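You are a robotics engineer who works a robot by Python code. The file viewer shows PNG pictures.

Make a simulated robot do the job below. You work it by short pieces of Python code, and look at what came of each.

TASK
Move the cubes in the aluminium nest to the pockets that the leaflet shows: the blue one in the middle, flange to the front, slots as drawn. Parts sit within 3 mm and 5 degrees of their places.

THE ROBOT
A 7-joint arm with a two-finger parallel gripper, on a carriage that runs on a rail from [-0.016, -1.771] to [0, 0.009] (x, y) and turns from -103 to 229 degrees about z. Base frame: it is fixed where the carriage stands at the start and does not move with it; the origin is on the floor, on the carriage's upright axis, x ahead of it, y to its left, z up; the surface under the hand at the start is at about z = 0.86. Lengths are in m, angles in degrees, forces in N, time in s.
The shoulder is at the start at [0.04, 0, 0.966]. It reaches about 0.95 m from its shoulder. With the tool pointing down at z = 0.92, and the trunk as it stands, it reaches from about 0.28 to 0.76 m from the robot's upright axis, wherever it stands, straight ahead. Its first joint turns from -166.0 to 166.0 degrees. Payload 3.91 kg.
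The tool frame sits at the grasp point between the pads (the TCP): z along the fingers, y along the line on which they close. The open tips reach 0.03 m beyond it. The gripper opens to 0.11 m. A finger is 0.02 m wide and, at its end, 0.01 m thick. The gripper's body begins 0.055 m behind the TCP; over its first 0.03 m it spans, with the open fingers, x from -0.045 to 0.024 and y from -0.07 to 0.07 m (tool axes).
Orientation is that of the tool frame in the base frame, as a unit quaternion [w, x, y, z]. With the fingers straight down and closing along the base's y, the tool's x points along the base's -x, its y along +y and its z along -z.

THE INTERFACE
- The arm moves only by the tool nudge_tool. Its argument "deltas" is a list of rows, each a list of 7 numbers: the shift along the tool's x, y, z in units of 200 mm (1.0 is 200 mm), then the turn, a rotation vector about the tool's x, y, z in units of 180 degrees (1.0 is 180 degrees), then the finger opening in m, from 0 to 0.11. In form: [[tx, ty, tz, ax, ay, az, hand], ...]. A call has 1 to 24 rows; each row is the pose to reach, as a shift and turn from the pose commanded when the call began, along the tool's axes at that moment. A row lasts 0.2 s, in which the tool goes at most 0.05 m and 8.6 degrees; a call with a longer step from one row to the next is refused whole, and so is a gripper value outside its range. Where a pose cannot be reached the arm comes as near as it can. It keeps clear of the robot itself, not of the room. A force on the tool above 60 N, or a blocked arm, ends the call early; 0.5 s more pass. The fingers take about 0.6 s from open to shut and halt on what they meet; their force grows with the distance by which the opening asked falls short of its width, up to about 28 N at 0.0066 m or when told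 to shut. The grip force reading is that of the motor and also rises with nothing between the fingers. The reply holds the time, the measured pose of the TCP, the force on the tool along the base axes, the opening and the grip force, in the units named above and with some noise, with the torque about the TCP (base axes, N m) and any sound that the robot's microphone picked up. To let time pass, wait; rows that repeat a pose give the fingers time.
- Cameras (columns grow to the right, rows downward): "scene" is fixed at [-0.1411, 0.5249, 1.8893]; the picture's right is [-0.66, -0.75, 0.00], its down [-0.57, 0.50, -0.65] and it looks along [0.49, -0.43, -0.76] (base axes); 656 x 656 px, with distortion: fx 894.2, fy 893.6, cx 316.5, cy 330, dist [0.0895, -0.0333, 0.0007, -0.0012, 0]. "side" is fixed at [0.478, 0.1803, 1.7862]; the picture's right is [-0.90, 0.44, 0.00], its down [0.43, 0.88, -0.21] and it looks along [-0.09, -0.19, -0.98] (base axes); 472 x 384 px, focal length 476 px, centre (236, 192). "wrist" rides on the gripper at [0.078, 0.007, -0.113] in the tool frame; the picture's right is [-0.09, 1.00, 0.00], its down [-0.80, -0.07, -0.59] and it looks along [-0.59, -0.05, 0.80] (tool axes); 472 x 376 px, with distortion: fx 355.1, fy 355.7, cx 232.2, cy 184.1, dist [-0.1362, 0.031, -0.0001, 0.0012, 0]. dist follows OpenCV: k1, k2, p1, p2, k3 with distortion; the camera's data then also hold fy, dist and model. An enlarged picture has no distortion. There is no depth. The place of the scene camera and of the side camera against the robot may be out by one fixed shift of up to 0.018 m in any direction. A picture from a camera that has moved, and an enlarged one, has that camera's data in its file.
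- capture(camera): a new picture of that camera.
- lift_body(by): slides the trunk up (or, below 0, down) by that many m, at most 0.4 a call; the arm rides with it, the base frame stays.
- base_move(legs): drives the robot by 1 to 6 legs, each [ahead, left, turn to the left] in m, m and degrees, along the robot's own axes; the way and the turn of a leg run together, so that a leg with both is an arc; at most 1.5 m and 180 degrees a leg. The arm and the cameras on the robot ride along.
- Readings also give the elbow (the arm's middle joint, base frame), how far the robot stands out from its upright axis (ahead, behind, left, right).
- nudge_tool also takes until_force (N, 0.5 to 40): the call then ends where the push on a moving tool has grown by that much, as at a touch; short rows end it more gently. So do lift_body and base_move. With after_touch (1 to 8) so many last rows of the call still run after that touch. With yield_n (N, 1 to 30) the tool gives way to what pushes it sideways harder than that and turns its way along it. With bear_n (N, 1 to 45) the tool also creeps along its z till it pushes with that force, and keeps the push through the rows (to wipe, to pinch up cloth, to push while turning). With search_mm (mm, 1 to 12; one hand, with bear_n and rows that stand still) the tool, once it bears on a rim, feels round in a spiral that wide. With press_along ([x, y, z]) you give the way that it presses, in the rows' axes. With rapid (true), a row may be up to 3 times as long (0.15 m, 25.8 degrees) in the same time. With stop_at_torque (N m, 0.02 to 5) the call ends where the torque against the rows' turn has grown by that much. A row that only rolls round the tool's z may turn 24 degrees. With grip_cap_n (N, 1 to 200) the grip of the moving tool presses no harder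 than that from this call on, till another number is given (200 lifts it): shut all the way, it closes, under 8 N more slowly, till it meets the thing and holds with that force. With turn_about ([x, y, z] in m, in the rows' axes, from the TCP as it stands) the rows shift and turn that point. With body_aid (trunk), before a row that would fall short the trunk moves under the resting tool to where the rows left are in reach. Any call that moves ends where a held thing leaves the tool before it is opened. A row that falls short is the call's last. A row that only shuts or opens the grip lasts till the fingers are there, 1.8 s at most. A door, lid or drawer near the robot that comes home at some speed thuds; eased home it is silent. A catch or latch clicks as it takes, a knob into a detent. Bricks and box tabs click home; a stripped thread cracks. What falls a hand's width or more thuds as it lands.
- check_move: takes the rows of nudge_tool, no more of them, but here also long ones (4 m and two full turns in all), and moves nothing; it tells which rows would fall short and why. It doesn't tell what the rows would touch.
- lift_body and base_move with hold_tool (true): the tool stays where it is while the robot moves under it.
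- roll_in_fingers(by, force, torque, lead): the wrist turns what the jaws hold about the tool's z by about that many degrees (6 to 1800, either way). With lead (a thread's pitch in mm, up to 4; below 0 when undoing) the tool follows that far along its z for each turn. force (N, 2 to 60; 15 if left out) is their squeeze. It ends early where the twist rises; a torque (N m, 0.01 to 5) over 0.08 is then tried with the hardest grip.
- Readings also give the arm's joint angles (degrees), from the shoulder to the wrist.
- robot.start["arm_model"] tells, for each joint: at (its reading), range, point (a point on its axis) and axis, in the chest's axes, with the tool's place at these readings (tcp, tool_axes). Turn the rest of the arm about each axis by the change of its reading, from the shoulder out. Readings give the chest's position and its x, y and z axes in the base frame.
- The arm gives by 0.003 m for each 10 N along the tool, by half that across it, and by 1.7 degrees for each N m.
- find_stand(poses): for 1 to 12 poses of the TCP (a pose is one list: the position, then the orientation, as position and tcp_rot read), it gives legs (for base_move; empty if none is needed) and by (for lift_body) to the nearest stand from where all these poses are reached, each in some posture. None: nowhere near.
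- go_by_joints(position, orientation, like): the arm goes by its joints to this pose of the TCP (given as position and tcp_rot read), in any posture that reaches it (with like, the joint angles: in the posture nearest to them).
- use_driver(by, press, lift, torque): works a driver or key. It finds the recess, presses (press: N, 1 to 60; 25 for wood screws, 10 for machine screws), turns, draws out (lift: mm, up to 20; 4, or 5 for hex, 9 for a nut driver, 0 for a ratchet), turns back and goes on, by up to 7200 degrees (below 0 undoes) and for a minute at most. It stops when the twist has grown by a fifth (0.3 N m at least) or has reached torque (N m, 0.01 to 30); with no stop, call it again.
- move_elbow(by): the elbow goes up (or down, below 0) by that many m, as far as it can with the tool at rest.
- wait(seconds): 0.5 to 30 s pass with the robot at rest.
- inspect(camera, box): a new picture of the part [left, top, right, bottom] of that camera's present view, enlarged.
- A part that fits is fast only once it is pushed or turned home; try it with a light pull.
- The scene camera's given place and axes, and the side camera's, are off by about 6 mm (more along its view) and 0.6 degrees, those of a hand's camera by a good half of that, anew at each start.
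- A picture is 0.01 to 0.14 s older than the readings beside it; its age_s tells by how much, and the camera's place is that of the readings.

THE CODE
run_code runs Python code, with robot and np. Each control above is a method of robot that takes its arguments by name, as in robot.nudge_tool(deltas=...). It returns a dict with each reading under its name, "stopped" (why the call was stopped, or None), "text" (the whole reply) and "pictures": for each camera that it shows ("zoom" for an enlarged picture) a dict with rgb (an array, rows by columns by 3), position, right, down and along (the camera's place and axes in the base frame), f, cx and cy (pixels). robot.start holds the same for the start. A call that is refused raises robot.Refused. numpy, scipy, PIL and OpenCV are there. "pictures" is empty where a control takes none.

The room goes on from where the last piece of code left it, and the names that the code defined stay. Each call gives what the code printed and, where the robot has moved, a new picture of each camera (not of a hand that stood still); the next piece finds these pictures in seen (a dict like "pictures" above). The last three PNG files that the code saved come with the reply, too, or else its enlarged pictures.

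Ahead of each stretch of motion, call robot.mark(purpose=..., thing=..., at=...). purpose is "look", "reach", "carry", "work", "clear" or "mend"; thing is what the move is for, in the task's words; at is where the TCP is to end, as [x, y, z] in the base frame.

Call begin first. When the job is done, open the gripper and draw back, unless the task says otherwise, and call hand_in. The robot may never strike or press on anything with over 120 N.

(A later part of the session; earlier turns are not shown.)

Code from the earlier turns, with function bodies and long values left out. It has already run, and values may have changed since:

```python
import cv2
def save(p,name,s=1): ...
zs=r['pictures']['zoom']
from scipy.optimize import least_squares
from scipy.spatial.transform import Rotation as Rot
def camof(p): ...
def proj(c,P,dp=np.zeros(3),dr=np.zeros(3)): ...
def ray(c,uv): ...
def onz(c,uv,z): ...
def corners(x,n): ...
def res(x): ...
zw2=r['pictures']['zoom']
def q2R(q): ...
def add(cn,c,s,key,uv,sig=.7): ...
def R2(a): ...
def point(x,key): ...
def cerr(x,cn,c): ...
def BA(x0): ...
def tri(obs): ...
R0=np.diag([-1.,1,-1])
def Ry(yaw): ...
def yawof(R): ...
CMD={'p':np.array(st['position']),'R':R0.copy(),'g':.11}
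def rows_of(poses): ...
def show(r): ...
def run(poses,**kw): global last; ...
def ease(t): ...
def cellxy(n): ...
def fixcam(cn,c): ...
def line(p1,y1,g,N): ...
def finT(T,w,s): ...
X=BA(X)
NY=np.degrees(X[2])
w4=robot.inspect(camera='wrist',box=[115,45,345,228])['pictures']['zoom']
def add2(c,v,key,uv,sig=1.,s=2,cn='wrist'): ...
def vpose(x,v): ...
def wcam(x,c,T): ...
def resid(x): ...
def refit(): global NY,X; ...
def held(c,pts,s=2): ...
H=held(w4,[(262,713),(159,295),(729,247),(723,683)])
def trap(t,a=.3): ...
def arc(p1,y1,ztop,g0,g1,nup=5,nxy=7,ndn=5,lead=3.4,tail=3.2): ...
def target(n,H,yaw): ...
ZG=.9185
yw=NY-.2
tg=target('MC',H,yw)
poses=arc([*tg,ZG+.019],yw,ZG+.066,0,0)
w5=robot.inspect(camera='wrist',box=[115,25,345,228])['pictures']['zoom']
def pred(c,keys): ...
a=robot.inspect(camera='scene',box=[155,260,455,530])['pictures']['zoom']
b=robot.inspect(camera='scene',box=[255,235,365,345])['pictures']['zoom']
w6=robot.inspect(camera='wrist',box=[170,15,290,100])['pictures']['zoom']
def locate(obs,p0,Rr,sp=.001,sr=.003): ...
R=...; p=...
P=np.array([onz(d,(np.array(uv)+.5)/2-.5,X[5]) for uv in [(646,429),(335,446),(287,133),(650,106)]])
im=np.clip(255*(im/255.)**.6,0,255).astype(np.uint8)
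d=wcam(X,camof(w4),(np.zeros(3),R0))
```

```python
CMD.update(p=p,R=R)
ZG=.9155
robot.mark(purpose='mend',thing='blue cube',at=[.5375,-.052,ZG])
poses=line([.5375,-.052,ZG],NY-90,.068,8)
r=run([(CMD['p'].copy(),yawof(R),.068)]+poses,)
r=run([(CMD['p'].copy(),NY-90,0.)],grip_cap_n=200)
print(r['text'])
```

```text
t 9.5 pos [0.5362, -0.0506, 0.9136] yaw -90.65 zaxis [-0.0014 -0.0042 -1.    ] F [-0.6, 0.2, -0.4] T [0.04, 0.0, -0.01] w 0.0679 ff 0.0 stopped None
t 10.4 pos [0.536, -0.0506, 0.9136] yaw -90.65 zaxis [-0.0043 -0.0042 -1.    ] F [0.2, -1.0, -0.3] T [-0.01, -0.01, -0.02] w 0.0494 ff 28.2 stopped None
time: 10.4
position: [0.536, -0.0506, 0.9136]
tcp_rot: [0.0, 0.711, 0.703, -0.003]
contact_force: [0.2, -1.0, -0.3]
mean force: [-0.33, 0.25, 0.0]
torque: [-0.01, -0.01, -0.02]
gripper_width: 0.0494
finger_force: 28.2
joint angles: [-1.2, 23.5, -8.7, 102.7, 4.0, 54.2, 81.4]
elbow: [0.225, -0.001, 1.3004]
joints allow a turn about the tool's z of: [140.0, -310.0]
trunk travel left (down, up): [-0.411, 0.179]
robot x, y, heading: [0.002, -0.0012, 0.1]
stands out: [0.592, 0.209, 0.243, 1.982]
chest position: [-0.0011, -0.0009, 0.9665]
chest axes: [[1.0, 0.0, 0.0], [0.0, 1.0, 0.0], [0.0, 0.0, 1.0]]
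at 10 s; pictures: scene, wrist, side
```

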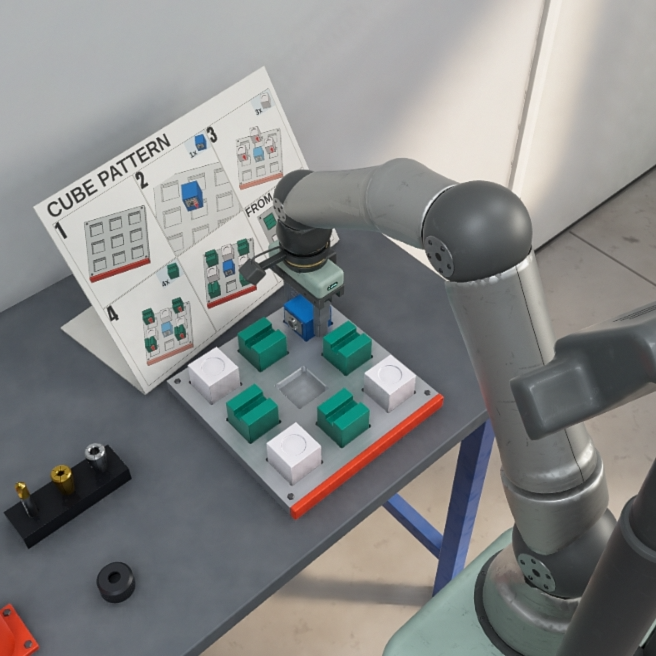

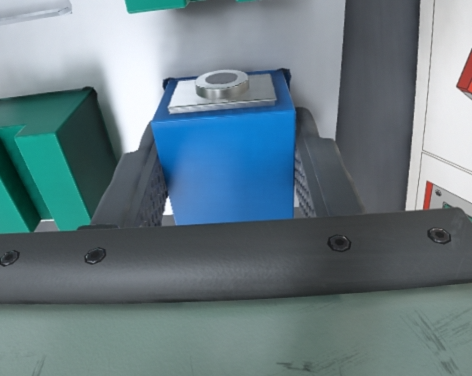

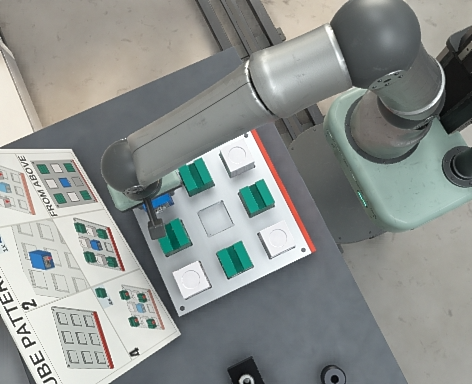

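```python
w7=robot.inspect(camera='wrist',box=[115,45,345,228])['pictures']['zoom']; save(w7,'a.png',2)
V7=(CMD['p'].copy(),CMD['R'].copy())
p0=CMD['p'].copy()
robot.mark(purpose='carry',thing='blue cube',at=[*map(float,cellxy('MC')),ZG])
r=run([(p0+[0,-.0005*min(1,dz/.003),dz],NY-90,0.) for dz in (.001,.003,.005,.008,.011,.014,.017)],until_force=14)
w8=robot.inspect(camera='wrist',box=[115,45,345,228])['pictures']['zoom']; save(w8,'b.png',2)
b=robot.inspect(camera='scene',box=[255,250,365,360])['pictures']['zoom']; save(b,'c.png',1.5)
```

```text
t 12.3 pos [0.5368, -0.0523, 0.9316] yaw -90.65 zaxis [-0.0014 -0.0042 -1.    ] F [0.0, -0.2, -1.5] T [0.0, 0.02, -0.05] w 0.0494 ff 27.6 stopped None
at 12 s; pictures: scene, wrist, side, a.png, b.png, c.png
```

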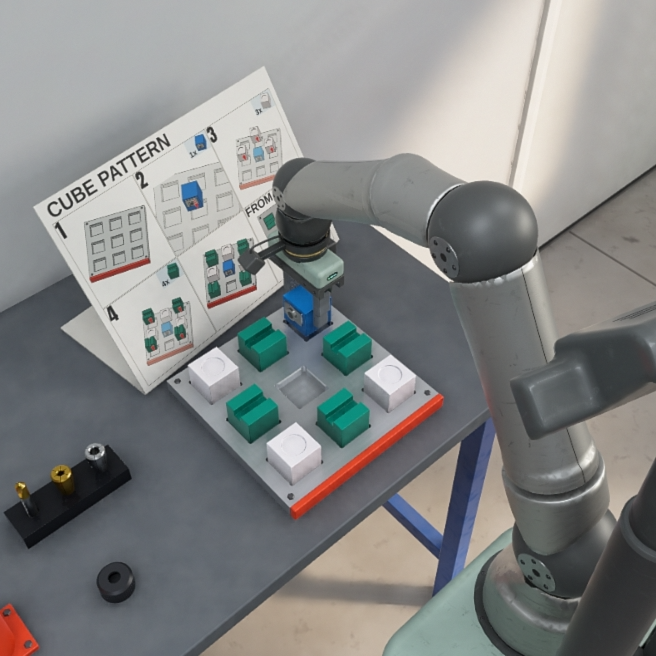

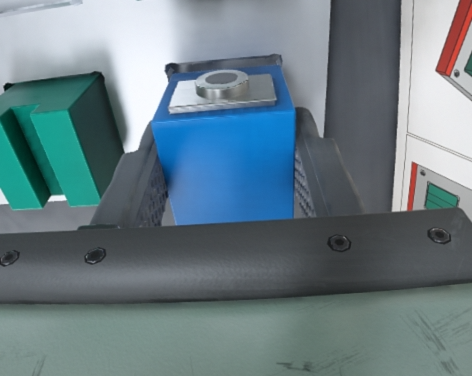

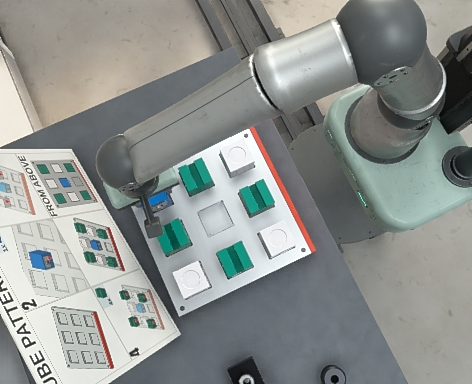

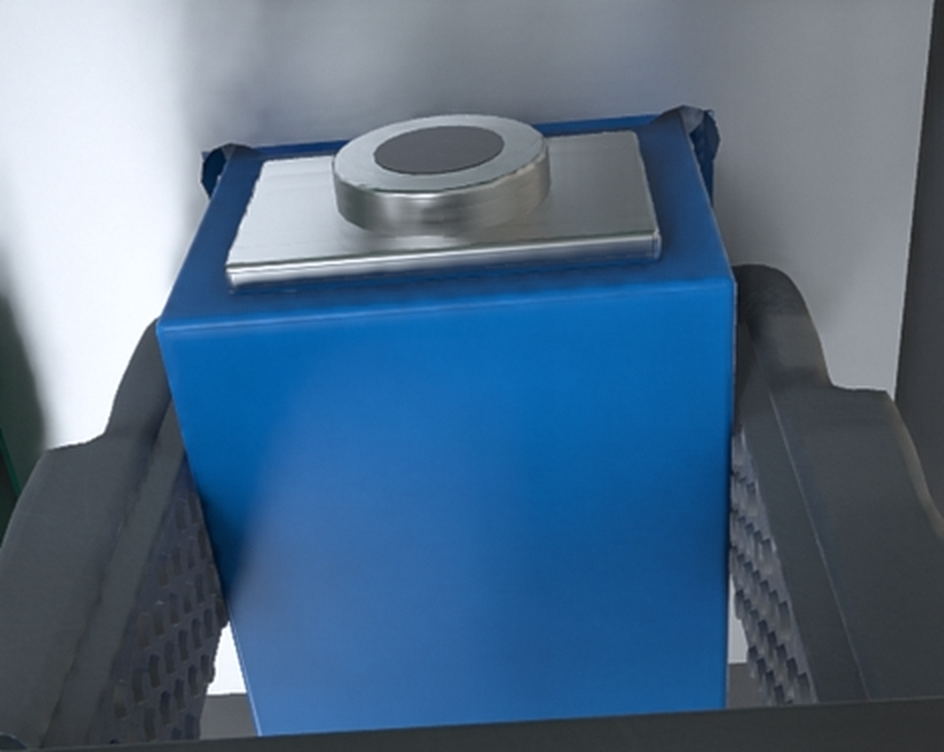

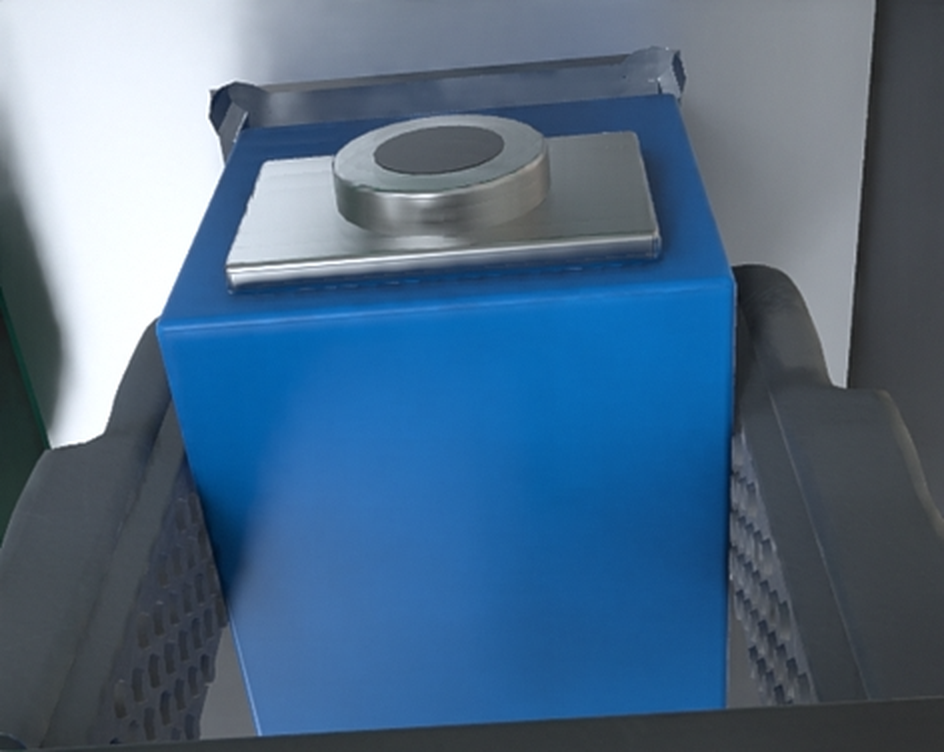

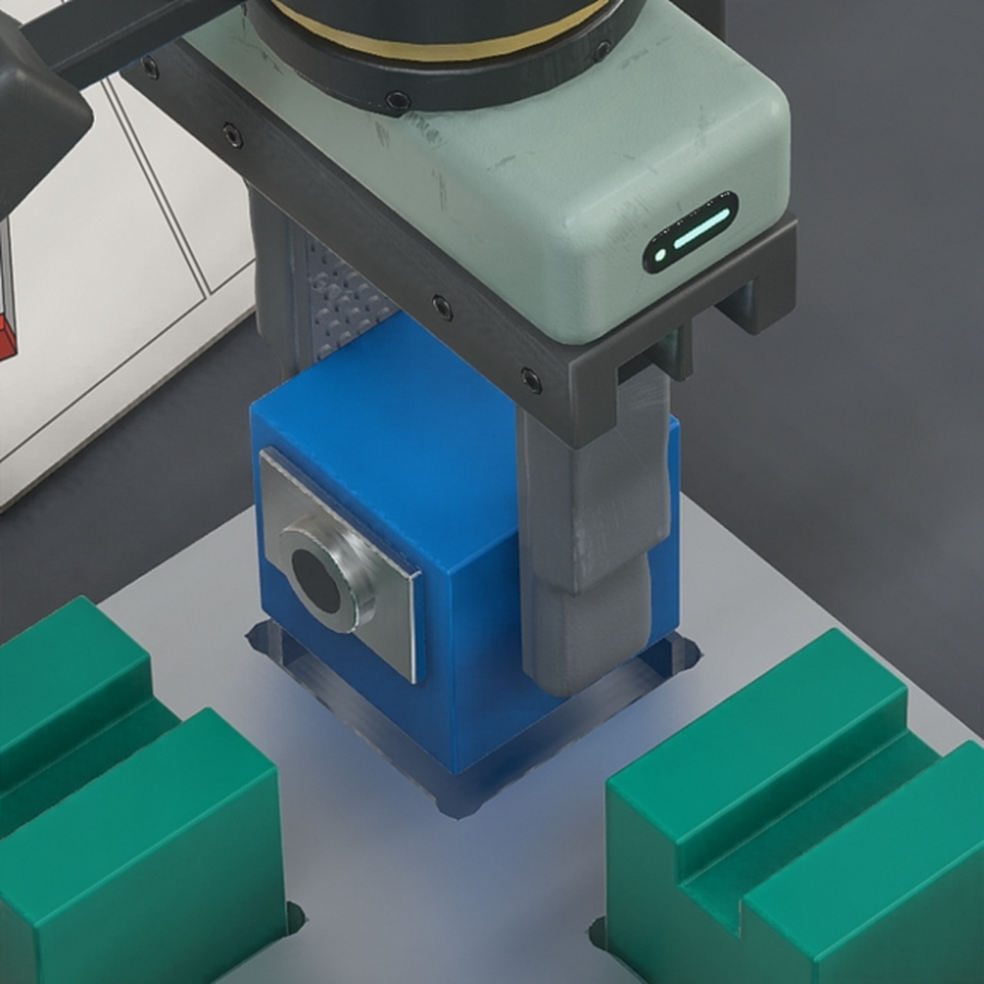

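```python
def held2(c,pts,s=2):
    # pts: top near-left, top near-right, bottom near-left, bottom near-right
    d=wcam(X,camof(c),(np.zeros(3),R0)); a=X[4]
    def r(q):
        P=np.array([[-a/2,-a/2,0],[-a/2,a/2,0],[-a/2,-a/2,-a],[-a/2,a/2,-a]])[:len(pts)]@Rot.from_rotvec(q[3:]).as_matrix().T+q[:3]
        return np.r_[(proj(d,P)-((np.array(pts)+.5)/s-.5)).ravel(),q[3:]/.004]
    f=least_squares(r,np.zeros(6)); print('cube top in hand (mm, deg)',f.x[:3]*1e3,np.degrees(f.x[3:]),np.abs(f.fun).max()); return f.x
H=held2(w8,[(157,328),(735,278),(243,128),(675,94)])
print(V7[0]); locate([(w7,('pock','BR',2),(201,152)),(w7,('pock','BR',3),(715,108))],*V7,sr=.002)
print(CMD['p']); p8,R8=locate([(w8,('pock','BR',2),(209,90)),(w8,('pock','BR',3),(681,49))],CMD['p'],CMD['R'],sr=.002)
d=wcam(X,camof(w8),(p8,R8))
# cube bottom vs pocket in the scene picture
cs=fixcam('scene',b)
for uv in [(262,609),(457,775),(679,630)]: print(onz(cs,(np.array(uv)+.5)/1.5-.5,X[5]-X[4]+.017))
print([point(X,('top','BR',k)) for k in (3,2,1)])
```

```text
cube top in hand (mm, deg) [0.5656 0.1012 3.0847] [0.0467 0.0085 0.1852] 1.4429921736378333
[ 0.5375 -0.052   0.9155]
located [ 0.537  -0.0514  0.9145] yaw -90.55 [ 0.0002 -0.     -1.    ] res 0.9608057190151018
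[ 0.5375 -0.0525  0.9325]
located [ 0.5386 -0.0526  0.9317] yaw -90.54 [ 0.0004 -0.0001 -1.    ] res 1.1492377735161772
[ 0.5633 -0.0289  0.8852]
[ 0.5143 -0.0289  0.8852]
[ 0.5134 -0.0769  0.8852]
[array([ 0.5621, -0.0284,  0.9173]), array([ 0.5131, -0.028 ,  0.9173]), array([ 0.5126, -0.077 ,  0.9173])]
at 12 s; pictures: none, as the robot has not moved
```

```python
yw=NY-.15; tg=target('MC',H,yw)
poses=arc([*tg,ZG+.018],yw,ZG+.066,0,0,nup=4,ndn=5,lead=2.6,tail=3.2)
r=run(poses)
w9=robot.inspect(camera='wrist',box=[115,45,345,228])['pictures']['zoom']; save(w9,'a.png',2)
pred(w9,[('pock','MC',k) for k in (1,2)])
b=robot.inspect(camera='scene',box=[247,310,357,420])['pictures']['zoom']; save(b,'c.png',1.5)
```

```text
t 16.6 pos [0.4495, 0.0332, 0.9319] yaw -0.92 zaxis [-0.004  0.    -1.   ] F [-0.1, 0.4, -1.5] T [0.0, 0.02, 0.01] w 0.0494 ff 28.1 stopped None
{('pock', 'MC', 1): [224.0, 88.0], ('pock', 'MC', 2): [691.0, 47.0]}
at 17 s; pictures: scene, wrist, side, a.png, c.png
```

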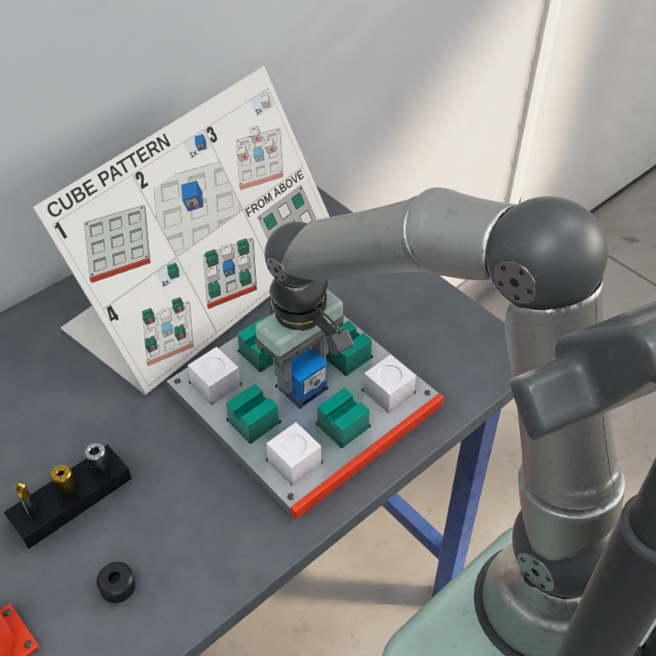

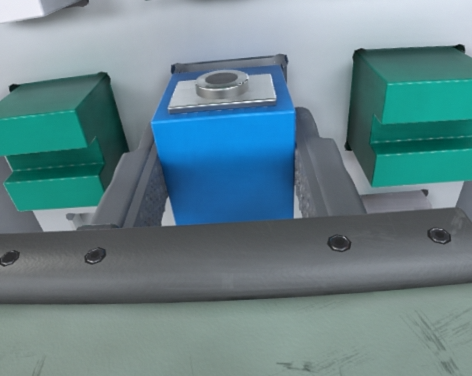

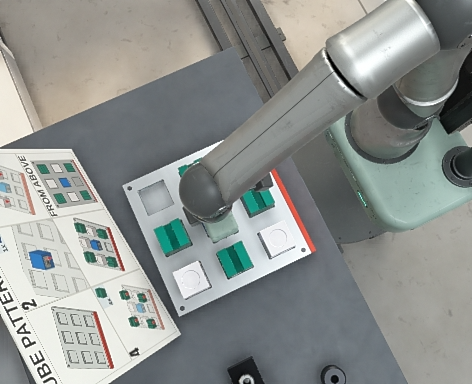

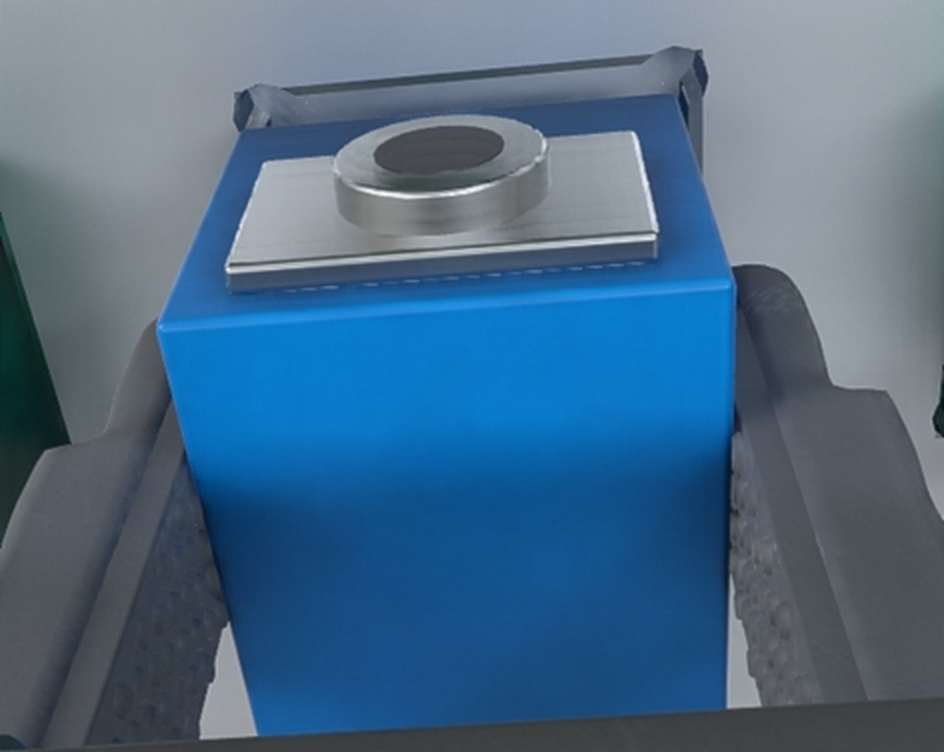

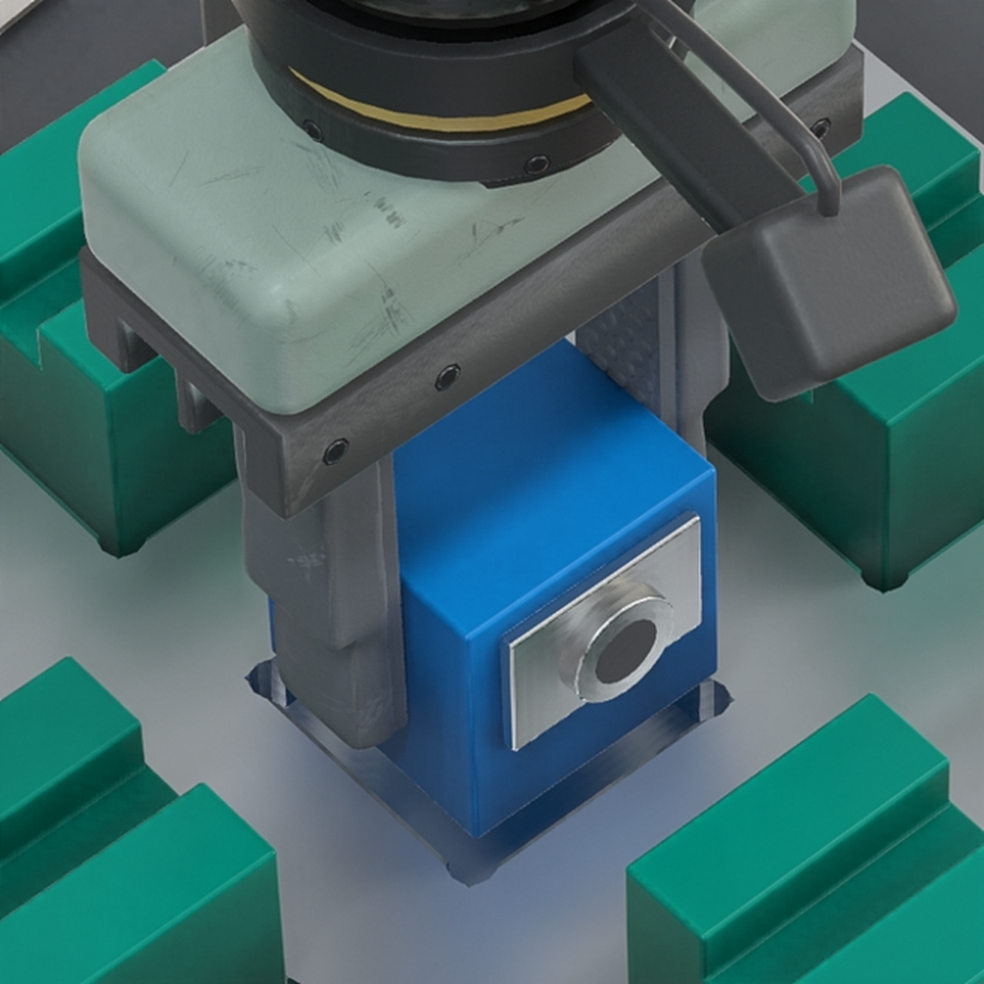

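```python
d=wcam(X,camof(zw2),vpose(X,0))
def topock(d,uv,n): return R2(-X[2])@(onz(d,(np.array(uv)+.5)/2-.5,X[6])[:2]-cellxy(n))
for uv in [(257,97),(248,85),(227,78),(204,85),(190,103),(187,127),(683,62),(700,43),(722,37),(745,43),(757,60),(757,84),(745,106),(169,617),(170,638),(182,654),(203,659),(223,651)]: print(uv,topock(d,uv,'MC')*1e3)
print(CMD['p']); p9,R9=locate([(w9,('pock','MC',1),(234,92)),(w9,('pock','MC',2),(703,50))],CMD['p']+[0,0,-.001],CMD['R'],sr=.002)
cs=fixcam('scene',b)
for uv in [(477,838),(718,671)]: print(onz(cs,(np.array(uv)+.5)/1.5-.5,X[5]-X[4]+.018))
print([point(X,('top','MC',k)) for k in (2,1)])
wide=robot.inspect(camera='wrist',box=[0,0,472,376])['pictures']['zoom']; print(camof(wide))
```

```text
(257, 97) [-25.7995 -20.6801]
(248, 85) [-26.923  -21.6021]
(227, 78) [-27.6905 -23.6673]
(204, 85) [-27.2419 -25.8781]
(190, 103) [-25.7557 -27.1856]
(187, 127) [-23.647  -27.4075]
(683, 62) [-25.7995  20.3963]
(700, 43) [-27.3406  21.8424]
(722, 37) [-27.7059  23.8988]
(745, 43) [-27.0168  26.1791]
(757, 60) [-25.4415  27.5257]
(757, 84) [-23.3262  27.7962]
(745, 106) [-21.4606  26.8784]
(169, 617) [ 23.4113 -27.7516]
(170, 638) [ 25.6132 -27.5796]
(182, 654) [ 27.389  -26.2519]
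(203, 659) [ 28.0807 -23.9986]
(223, 651) [ 27.393  -21.9019]
[0.4521 0.0334 0.9335]
located [0.4519 0.0321 0.9324] yaw -0.68 [-0.     -0.0001 -1.    ] res 1.233278004339733
[0.4285 0.0569 0.8862]
[0.4275 0.0081 0.8862]
[array([0.4283, 0.0582, 0.9173]), array([0.4279, 0.0092, 0.9173])]
{'position': array([0.3727, 0.0404, 1.0434]), 'right': array([ 0.1024,  0.9948, -0.0006]), 'down': array([ 0.8028, -0.0822,  0.5905]), 'along': array([ 0.5873, -0.061 , -0.807 ]), 'f': 320.5, 'cx': 232.6, 'cy': 183.8, 'age_s': 0.043}
at 17 s; pictures: 044_zoom.png
```

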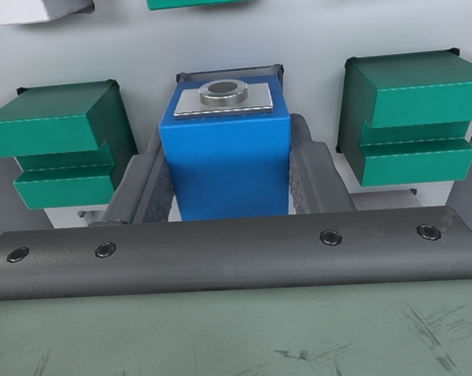

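```python
def insert(dxy,dyaw=0,zend=None):
    p0=CMD['p'].copy(); y=yawof(CMD['R'])+dyaw; zend=ZG-.0003 if zend is None else zend
    fr=[.06,.18,.34,.54,.74,.9,1]
    return run([(np.r_[p0[:2]+np.array(dxy),p0[2]+(zend-p0[2])*f],y,0.) for f in fr],until_force=9)
r=insert([.0002,.00125],.05)
w10=robot.inspect(camera='wrist',box=[115,45,345,228])['pictures']['zoom']; save(w10,'a.png',2)
```

```text
t 18.5 pos [0.45, 0.0341, 0.9138] yaw -0.23 zaxis [-0.004  0.    -1.   ] F [-1.3, -0.5, -0.5] T [0.0, 0.02, -0.01] w 0.0494 ff 28.1 stopped None
at 19 s; pictures: scene, wrist, side, a.png
```

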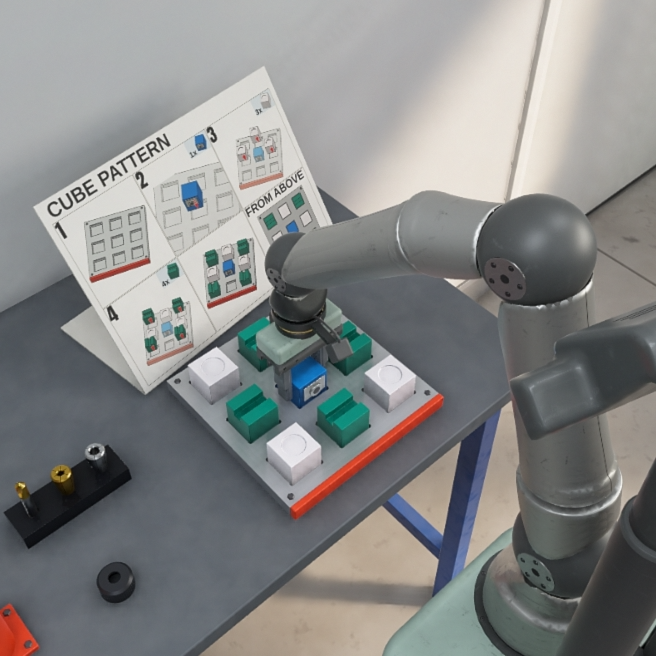

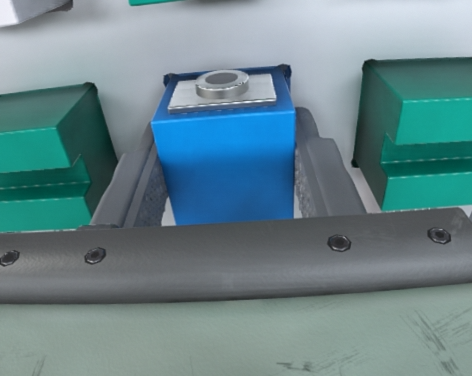

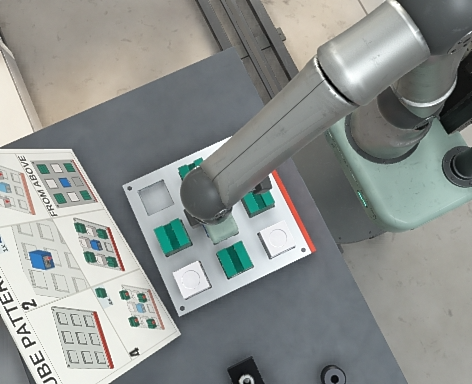

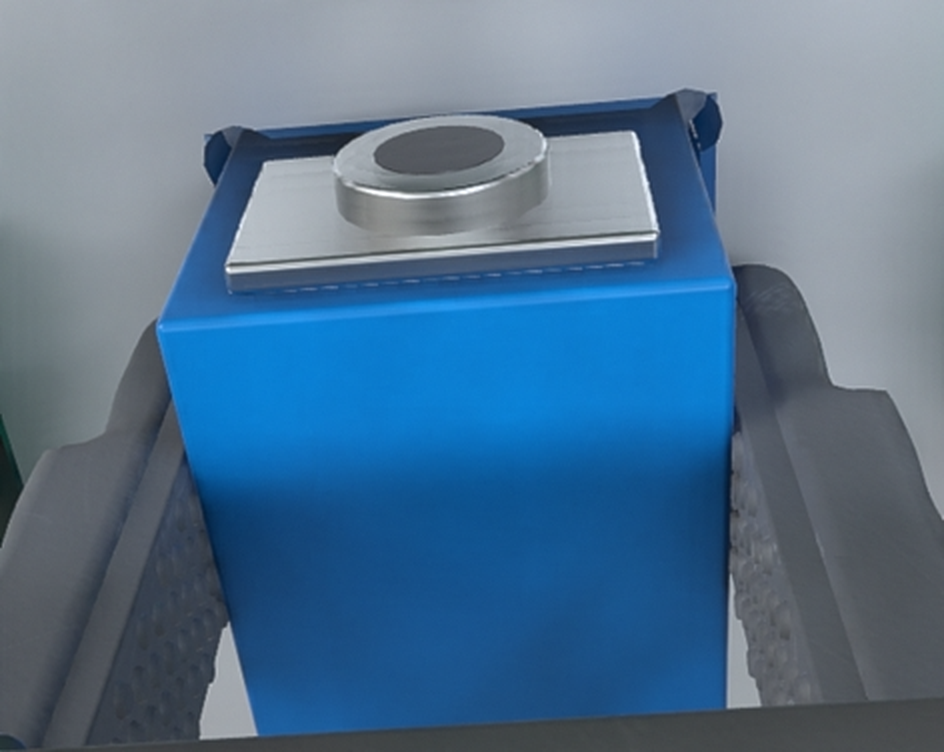

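```python
print(CMD['p']); pa,Ra=locate([(w10,('pock','MC',1),(204,135)),(w10,('pock','MC',2),(717,93))],CMD['p']+[0,-.001,-.001],CMD['R'],sr=.002)
BIAS=(pa-CMD['p'])[:2]; print(BIAS)
OPEN=.068
def zoomw(name='a.png'):
    w=robot.inspect(camera='wrist',box=[135,35,320,182])['pictures']['zoom']; save(w,name,2); return w
def release(thing):
    robot.mark(purpose='clear',thing=thing,at=[*map(float,CMD['p'][:2]),ZG+.048])
    return run([(CMD['p'].copy(),yawof(CMD['R']),OPEN)])
def reach(n,yaw,thing,bias):
    tg=cellxy(n)-bias; dist=np.linalg.norm(tg-CMD['p'][:2])
    poses=arc([*tg,ZG],yaw,ZG+.052,OPEN,OPEN,nup=4,nxy=int(np.ceil(2.5+dist/.04)),ndn=5,lead=2.6,tail=4.2)
    ck=robot.check_move(deltas=rows_of(poses))['text']; assert 'every row' in ck, ck
    robot.mark(purpose='reach',thing=thing,at=[*map(float,tg),ZG])
    return run(poses)
release('blue cube'); reach('BC',NY,'green cube',BIAS*[.5,1])
wa=zoomw(); pred(wa,[('pock','BC',1),('pock','BC',2),('top','BC',1),('top','BC',2)])
```

```text
[0.4523 0.0346 0.9152]
located [0.4526 0.0327 0.9153] yaw -0.58 [-0.0001 -0.0003 -1.    ] res 1.1203807585972811
[ 0.0004 -0.0019]
t 19.1 pos [0.4501, 0.0342, 0.9139] yaw -0.23 zaxis [-0.004  0.    -1.   ] F [0.4, -0.7, 0.0] T [-0.03, 0.01, -0.02] w 0.0679 ff 0.0 stopped None
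t 21.8 pos [0.535, 0.0349, 0.9138] yaw -0.23 zaxis [-0.006  0.    -1.   ] F [1.5, 0.2, -0.6] T [-0.01, 0.0, -0.01] w 0.0679 ff 0.1 stopped None
{('pock', 'BC', 1): [120.0, 220.0], ('pock', 'BC', 2): [758.0, 168.0], ('top', 'BC', 1): [68.0, 440.0], ('top', 'BC', 2): [782.0, 387.0]}
at 22 s; pictures: scene, wrist, side, a.png
```

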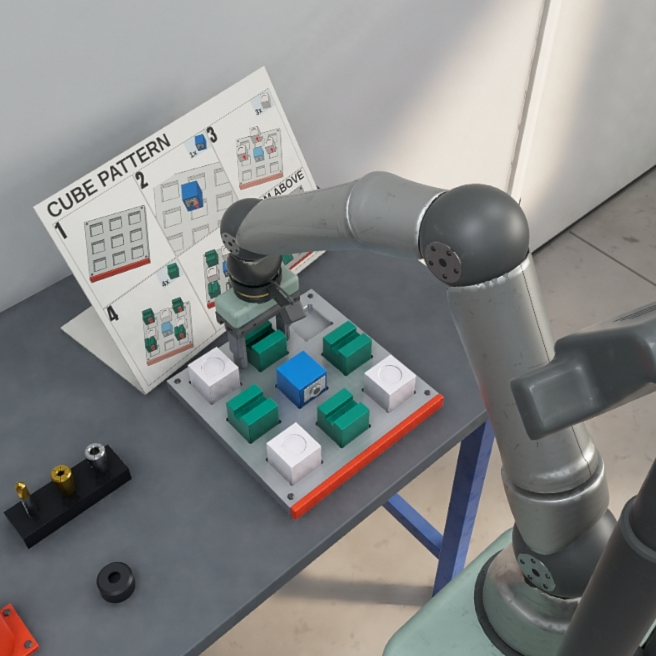

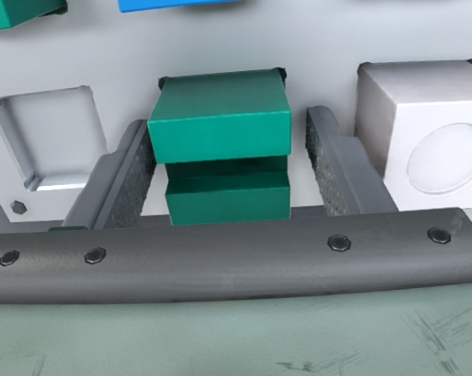

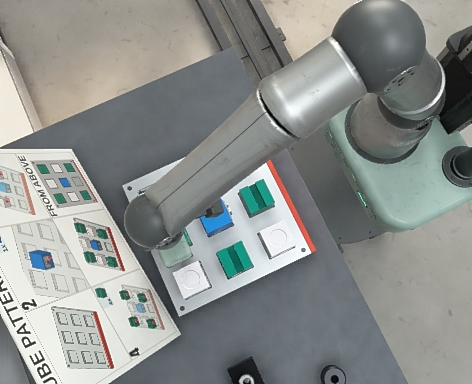

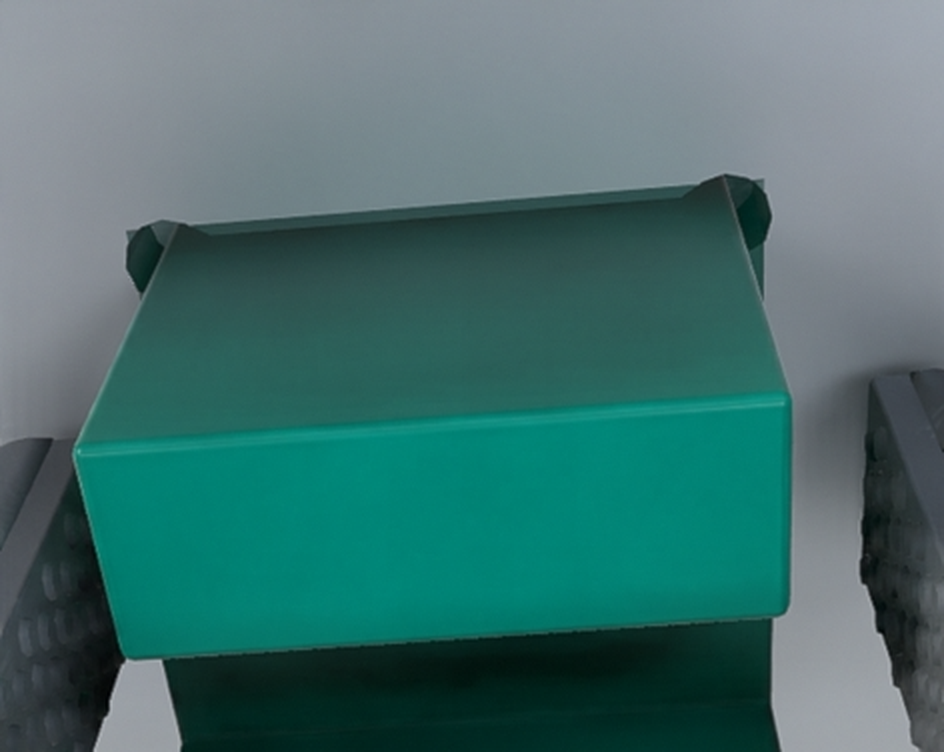

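```python
def near(n):
    y=yawof(CMD['R']); k=(1,2) if abs(y)<45 else (2,3)
    return [('pock',n,k[0]),('pock',n,k[1])]
def where(w,n,pts):
    print('cmd',CMD['p']); return locate([(w,k,uv) for k,uv in zip(near(n),pts)],CMD['p']+[0,0,-.0007],CMD['R'],sp=np.array([.002,.002,.0007]),sr=.002)
def grip(w,n,pts):
    p,R=where(w,n,pts); e=cellxy(n)-p[:2]; ty=CMD['R'][:2,1]; c=ty*(ty@e); print('off',e*1e3,'corr',c*1e3)
    if np.linalg.norm(c)<.0003: c=c*0
    return run([(CMD['p']+np.r_[c,0],yawof(CMD['R']),0.)])
def draw(thing,to):
    p0=CMD['p'].copy(); y=yawof(CMD['R']); rad=p0[:2]/np.linalg.norm(p0[:2])
    robot.mark(purpose='carry',thing=thing,at=[*map(float,cellxy(to)),ZG])
    return run([(p0+np.r_[-.0007*rad*min(1,dz/.004),dz],y,0.) for dz in (.0012,.004,.008,.0125,.017)],until_force=10)
r=grip(wa,'BC',[(125,231),(764,178)])
if np.abs(r['contact_force'][:2]).max()<3:
    r=draw('green cube','BR')
wb=zoomw()
```

```text
cmd [0.5379 0.0347 0.9155]
located [0.5373 0.0343 0.9147] yaw -0.52 [-0.      0.0001 -1.    ] res 0.3388744856547163
off [ 0.8599 -1.5011] corr [-0.0131 -1.4935]
t 22.6 pos [0.5356, 0.0334, 0.9144] yaw -0.23 zaxis [-0.006  0.002 -1.   ] F [-0.8, 0.5, 0.3] T [0.02, 0.02, 0.01] w 0.05 ff 28.3 stopped None
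t 24.0 pos [0.5366, 0.0317, 0.9321] yaw -0.23 zaxis [-0.004  0.002 -1.   ] F [-0.3, -0.2, -0.9] T [0.0, 0.02, 0.0] w 0.05 ff 28.3 stopped None
at 24 s; pictures: scene, wrist, side, a.png
```

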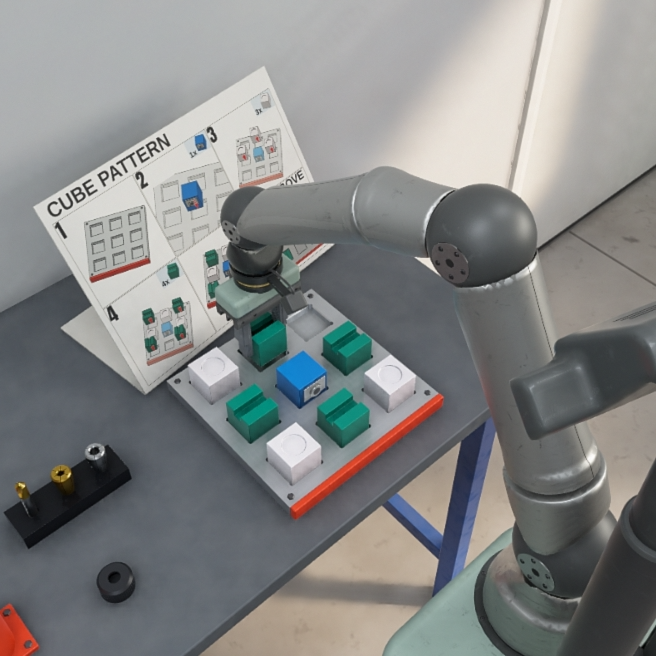

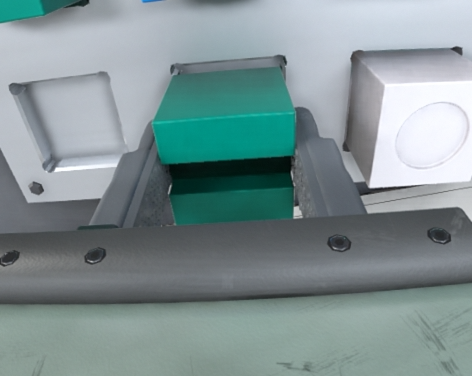

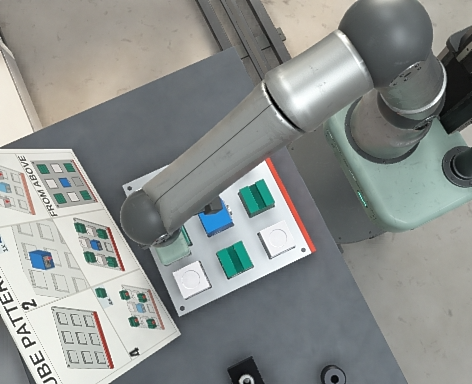

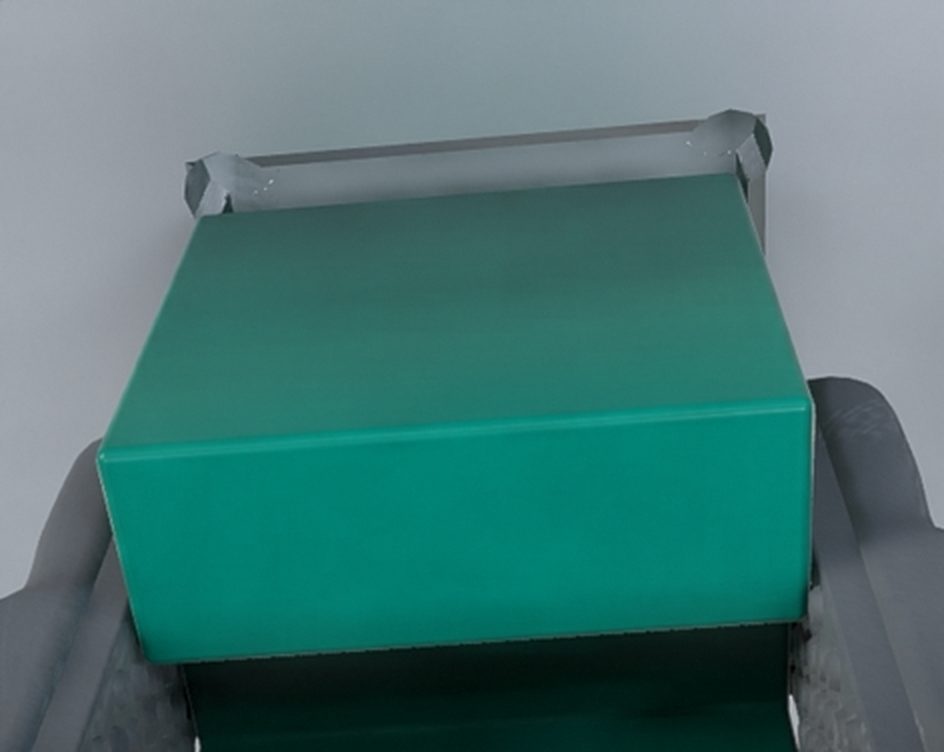

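```python
H=held2(wb,[(95,457),(814,401),(201,217),(737,173)])
p,R=where(wb,'BC',[(184,162),(765,114)])
def carry(n,yaw,bias,high=False):
    tg=target(n,H,yaw)-bias; dist=np.linalg.norm(tg-CMD['p'][:2])
    if high: poses=arc([*tg,ZG+.018],yaw,ZG+.066,0,0,nup=4,ndn=5,lead=2.6,tail=3.2)
    else: poses=arc([*tg,ZG+.018],yaw,ZG+.03,0,0,nup=3,nxy=6,ndn=3,lead=.3,tail=1.5)
    ck=robot.check_move(deltas=rows_of(poses))['text']; assert 'every row' in ck, ck
    return run(poses)
r=carry('BR',NY-.1,np.array([-.0002,.0002])); wc=zoomw()
```

```text
cube top in hand (mm, deg) [1.0668 0.1166 2.9962] [ 0.0006 -0.3244  0.077 ] 1.415497810673901
cmd [0.5372 0.0331 0.9325]
located [0.5372 0.032  0.9327] yaw -0.49 [-0.0002 -0.0002 -1.    ] res 1.2784551156938415
t 25.9 pos [0.535, -0.0546, 0.9319] yaw -0.23 zaxis [-0.006  0.002 -1.   ] F [0.6, 0.3, -1.5] T [0.0, 0.02, -0.02] w 0.05 ff 27.2 stopped None
at 26 s; pictures: scene, wrist, side, a.png
```

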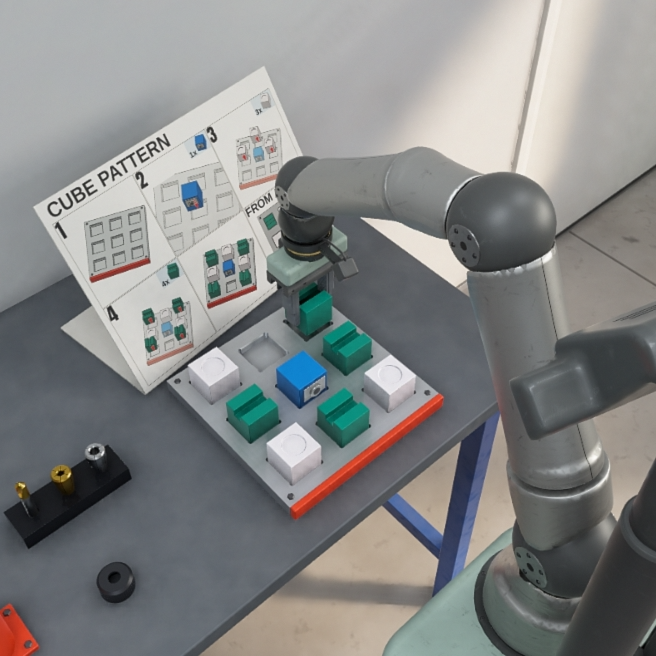

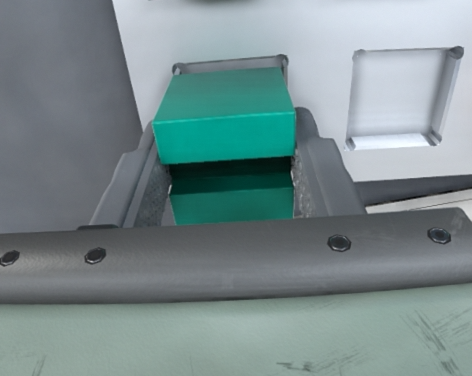

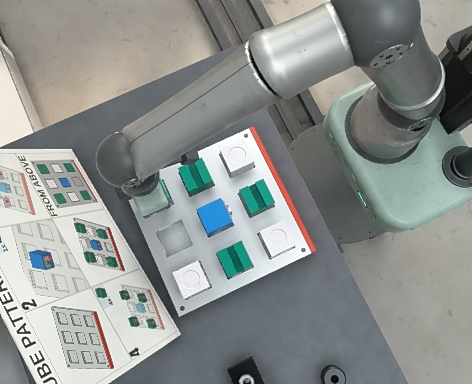

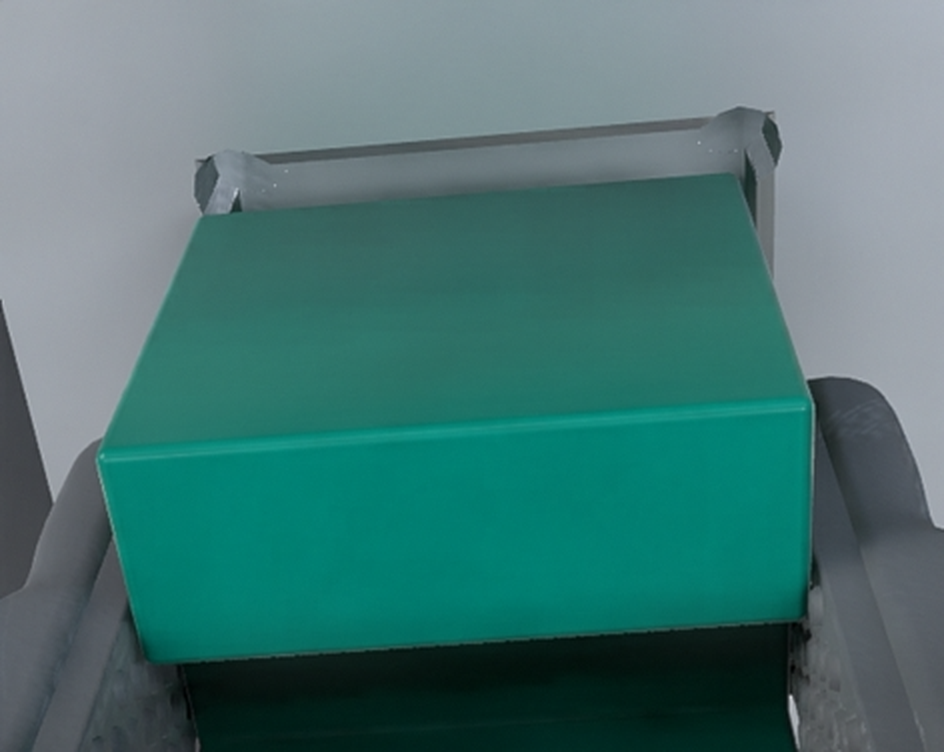

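```python
def place(w,n,pts):
    p,R=where(w,n,pts); e=target(n,H,yawof(R))-p[:2]; print('corr',e*1e3)
    assert np.abs(e).max()<.004
    return insert(e+[-.0002,0])
r=place(wc,'BR',[(194,160),(774,111)]); wd=zoomw()
```

```text
cmd [ 0.5363 -0.053   0.9335]
located [ 0.5363 -0.0544  0.9334] yaw -0.59 [-0.0001 -0.0002 -1.    ] res 0.804259287850275
corr [-0.2625  1.5168]
t 27.6 pos [0.5339, -0.0515, 0.9149] yaw -0.23 zaxis [-0.006  0.002 -1.   ] F [1.3, -0.5, -1.2] T [-0.01, -0.01, 0.04] w 0.05 ff 28.5 stopped None
at 28 s; pictures: scene, wrist, side, a.png
```

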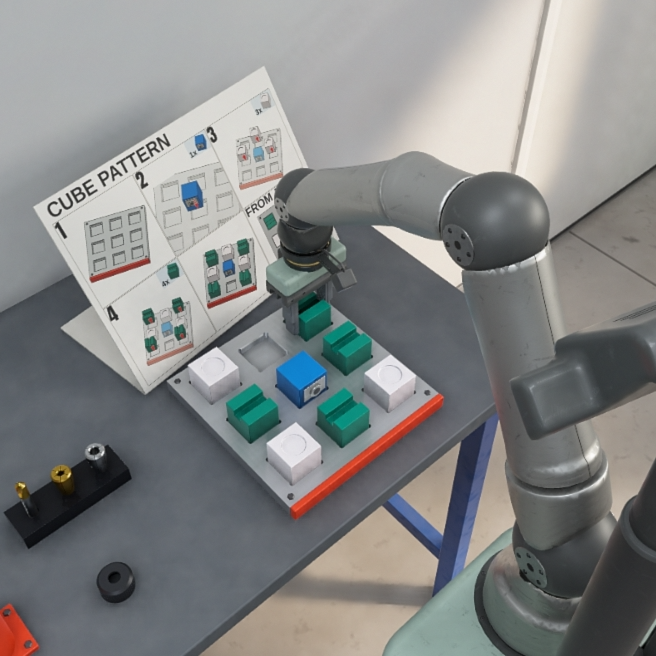

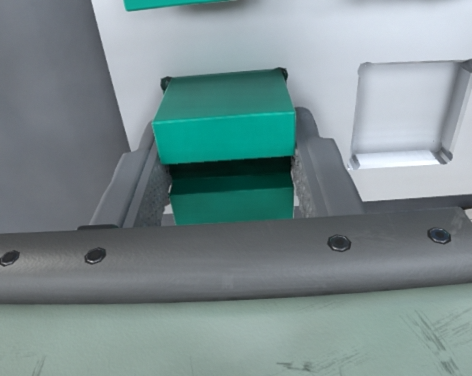

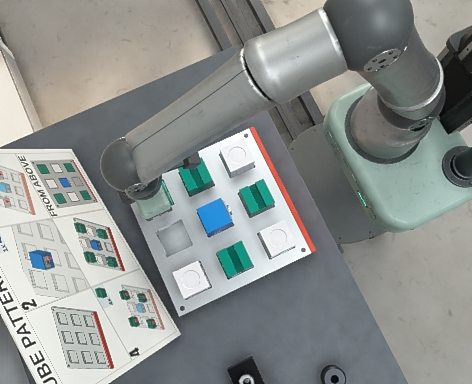

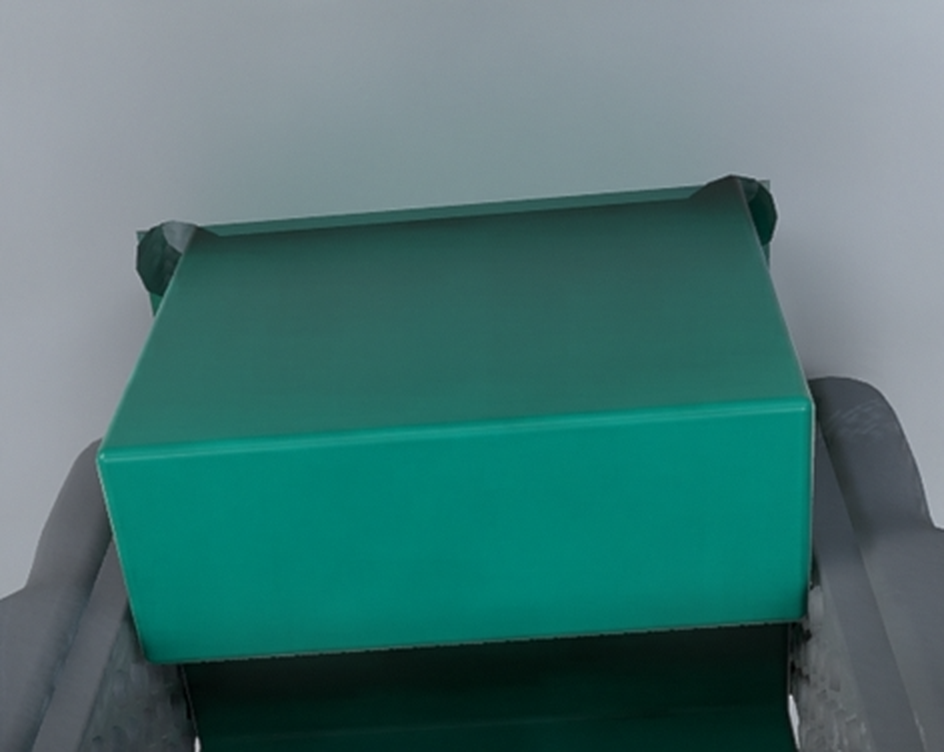

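```python
robot.mark(purpose='clear',thing='green cube',at=[*map(float,CMD['p'][:2]),ZG+.048])
run([(CMD['p']+[0,0,-.0007],yawof(CMD['R']),OPEN)])
reach('BL',NY,'white cube',np.array([-.0005,-.0003])); wa=zoomw()
```

```text
t 28.2 pos [0.5339, -0.0515, 0.9149] yaw -0.23 zaxis [-0.006  0.002 -1.   ] F [0.5, -0.4, -0.7] T [-0.02, 0.01, -0.03] w 0.0679 ff 0.1 stopped None
t 31.3 pos [0.5377, 0.1184, 0.914] yaw -0.23 zaxis [-0.006  0.002 -1.   ] F [0.7, -0.4, 0.1] T [-0.02, 0.03, -0.01] w 0.0679 ff 0.1 stopped None
at 31 s; pictures: scene, wrist, side, a.png
```

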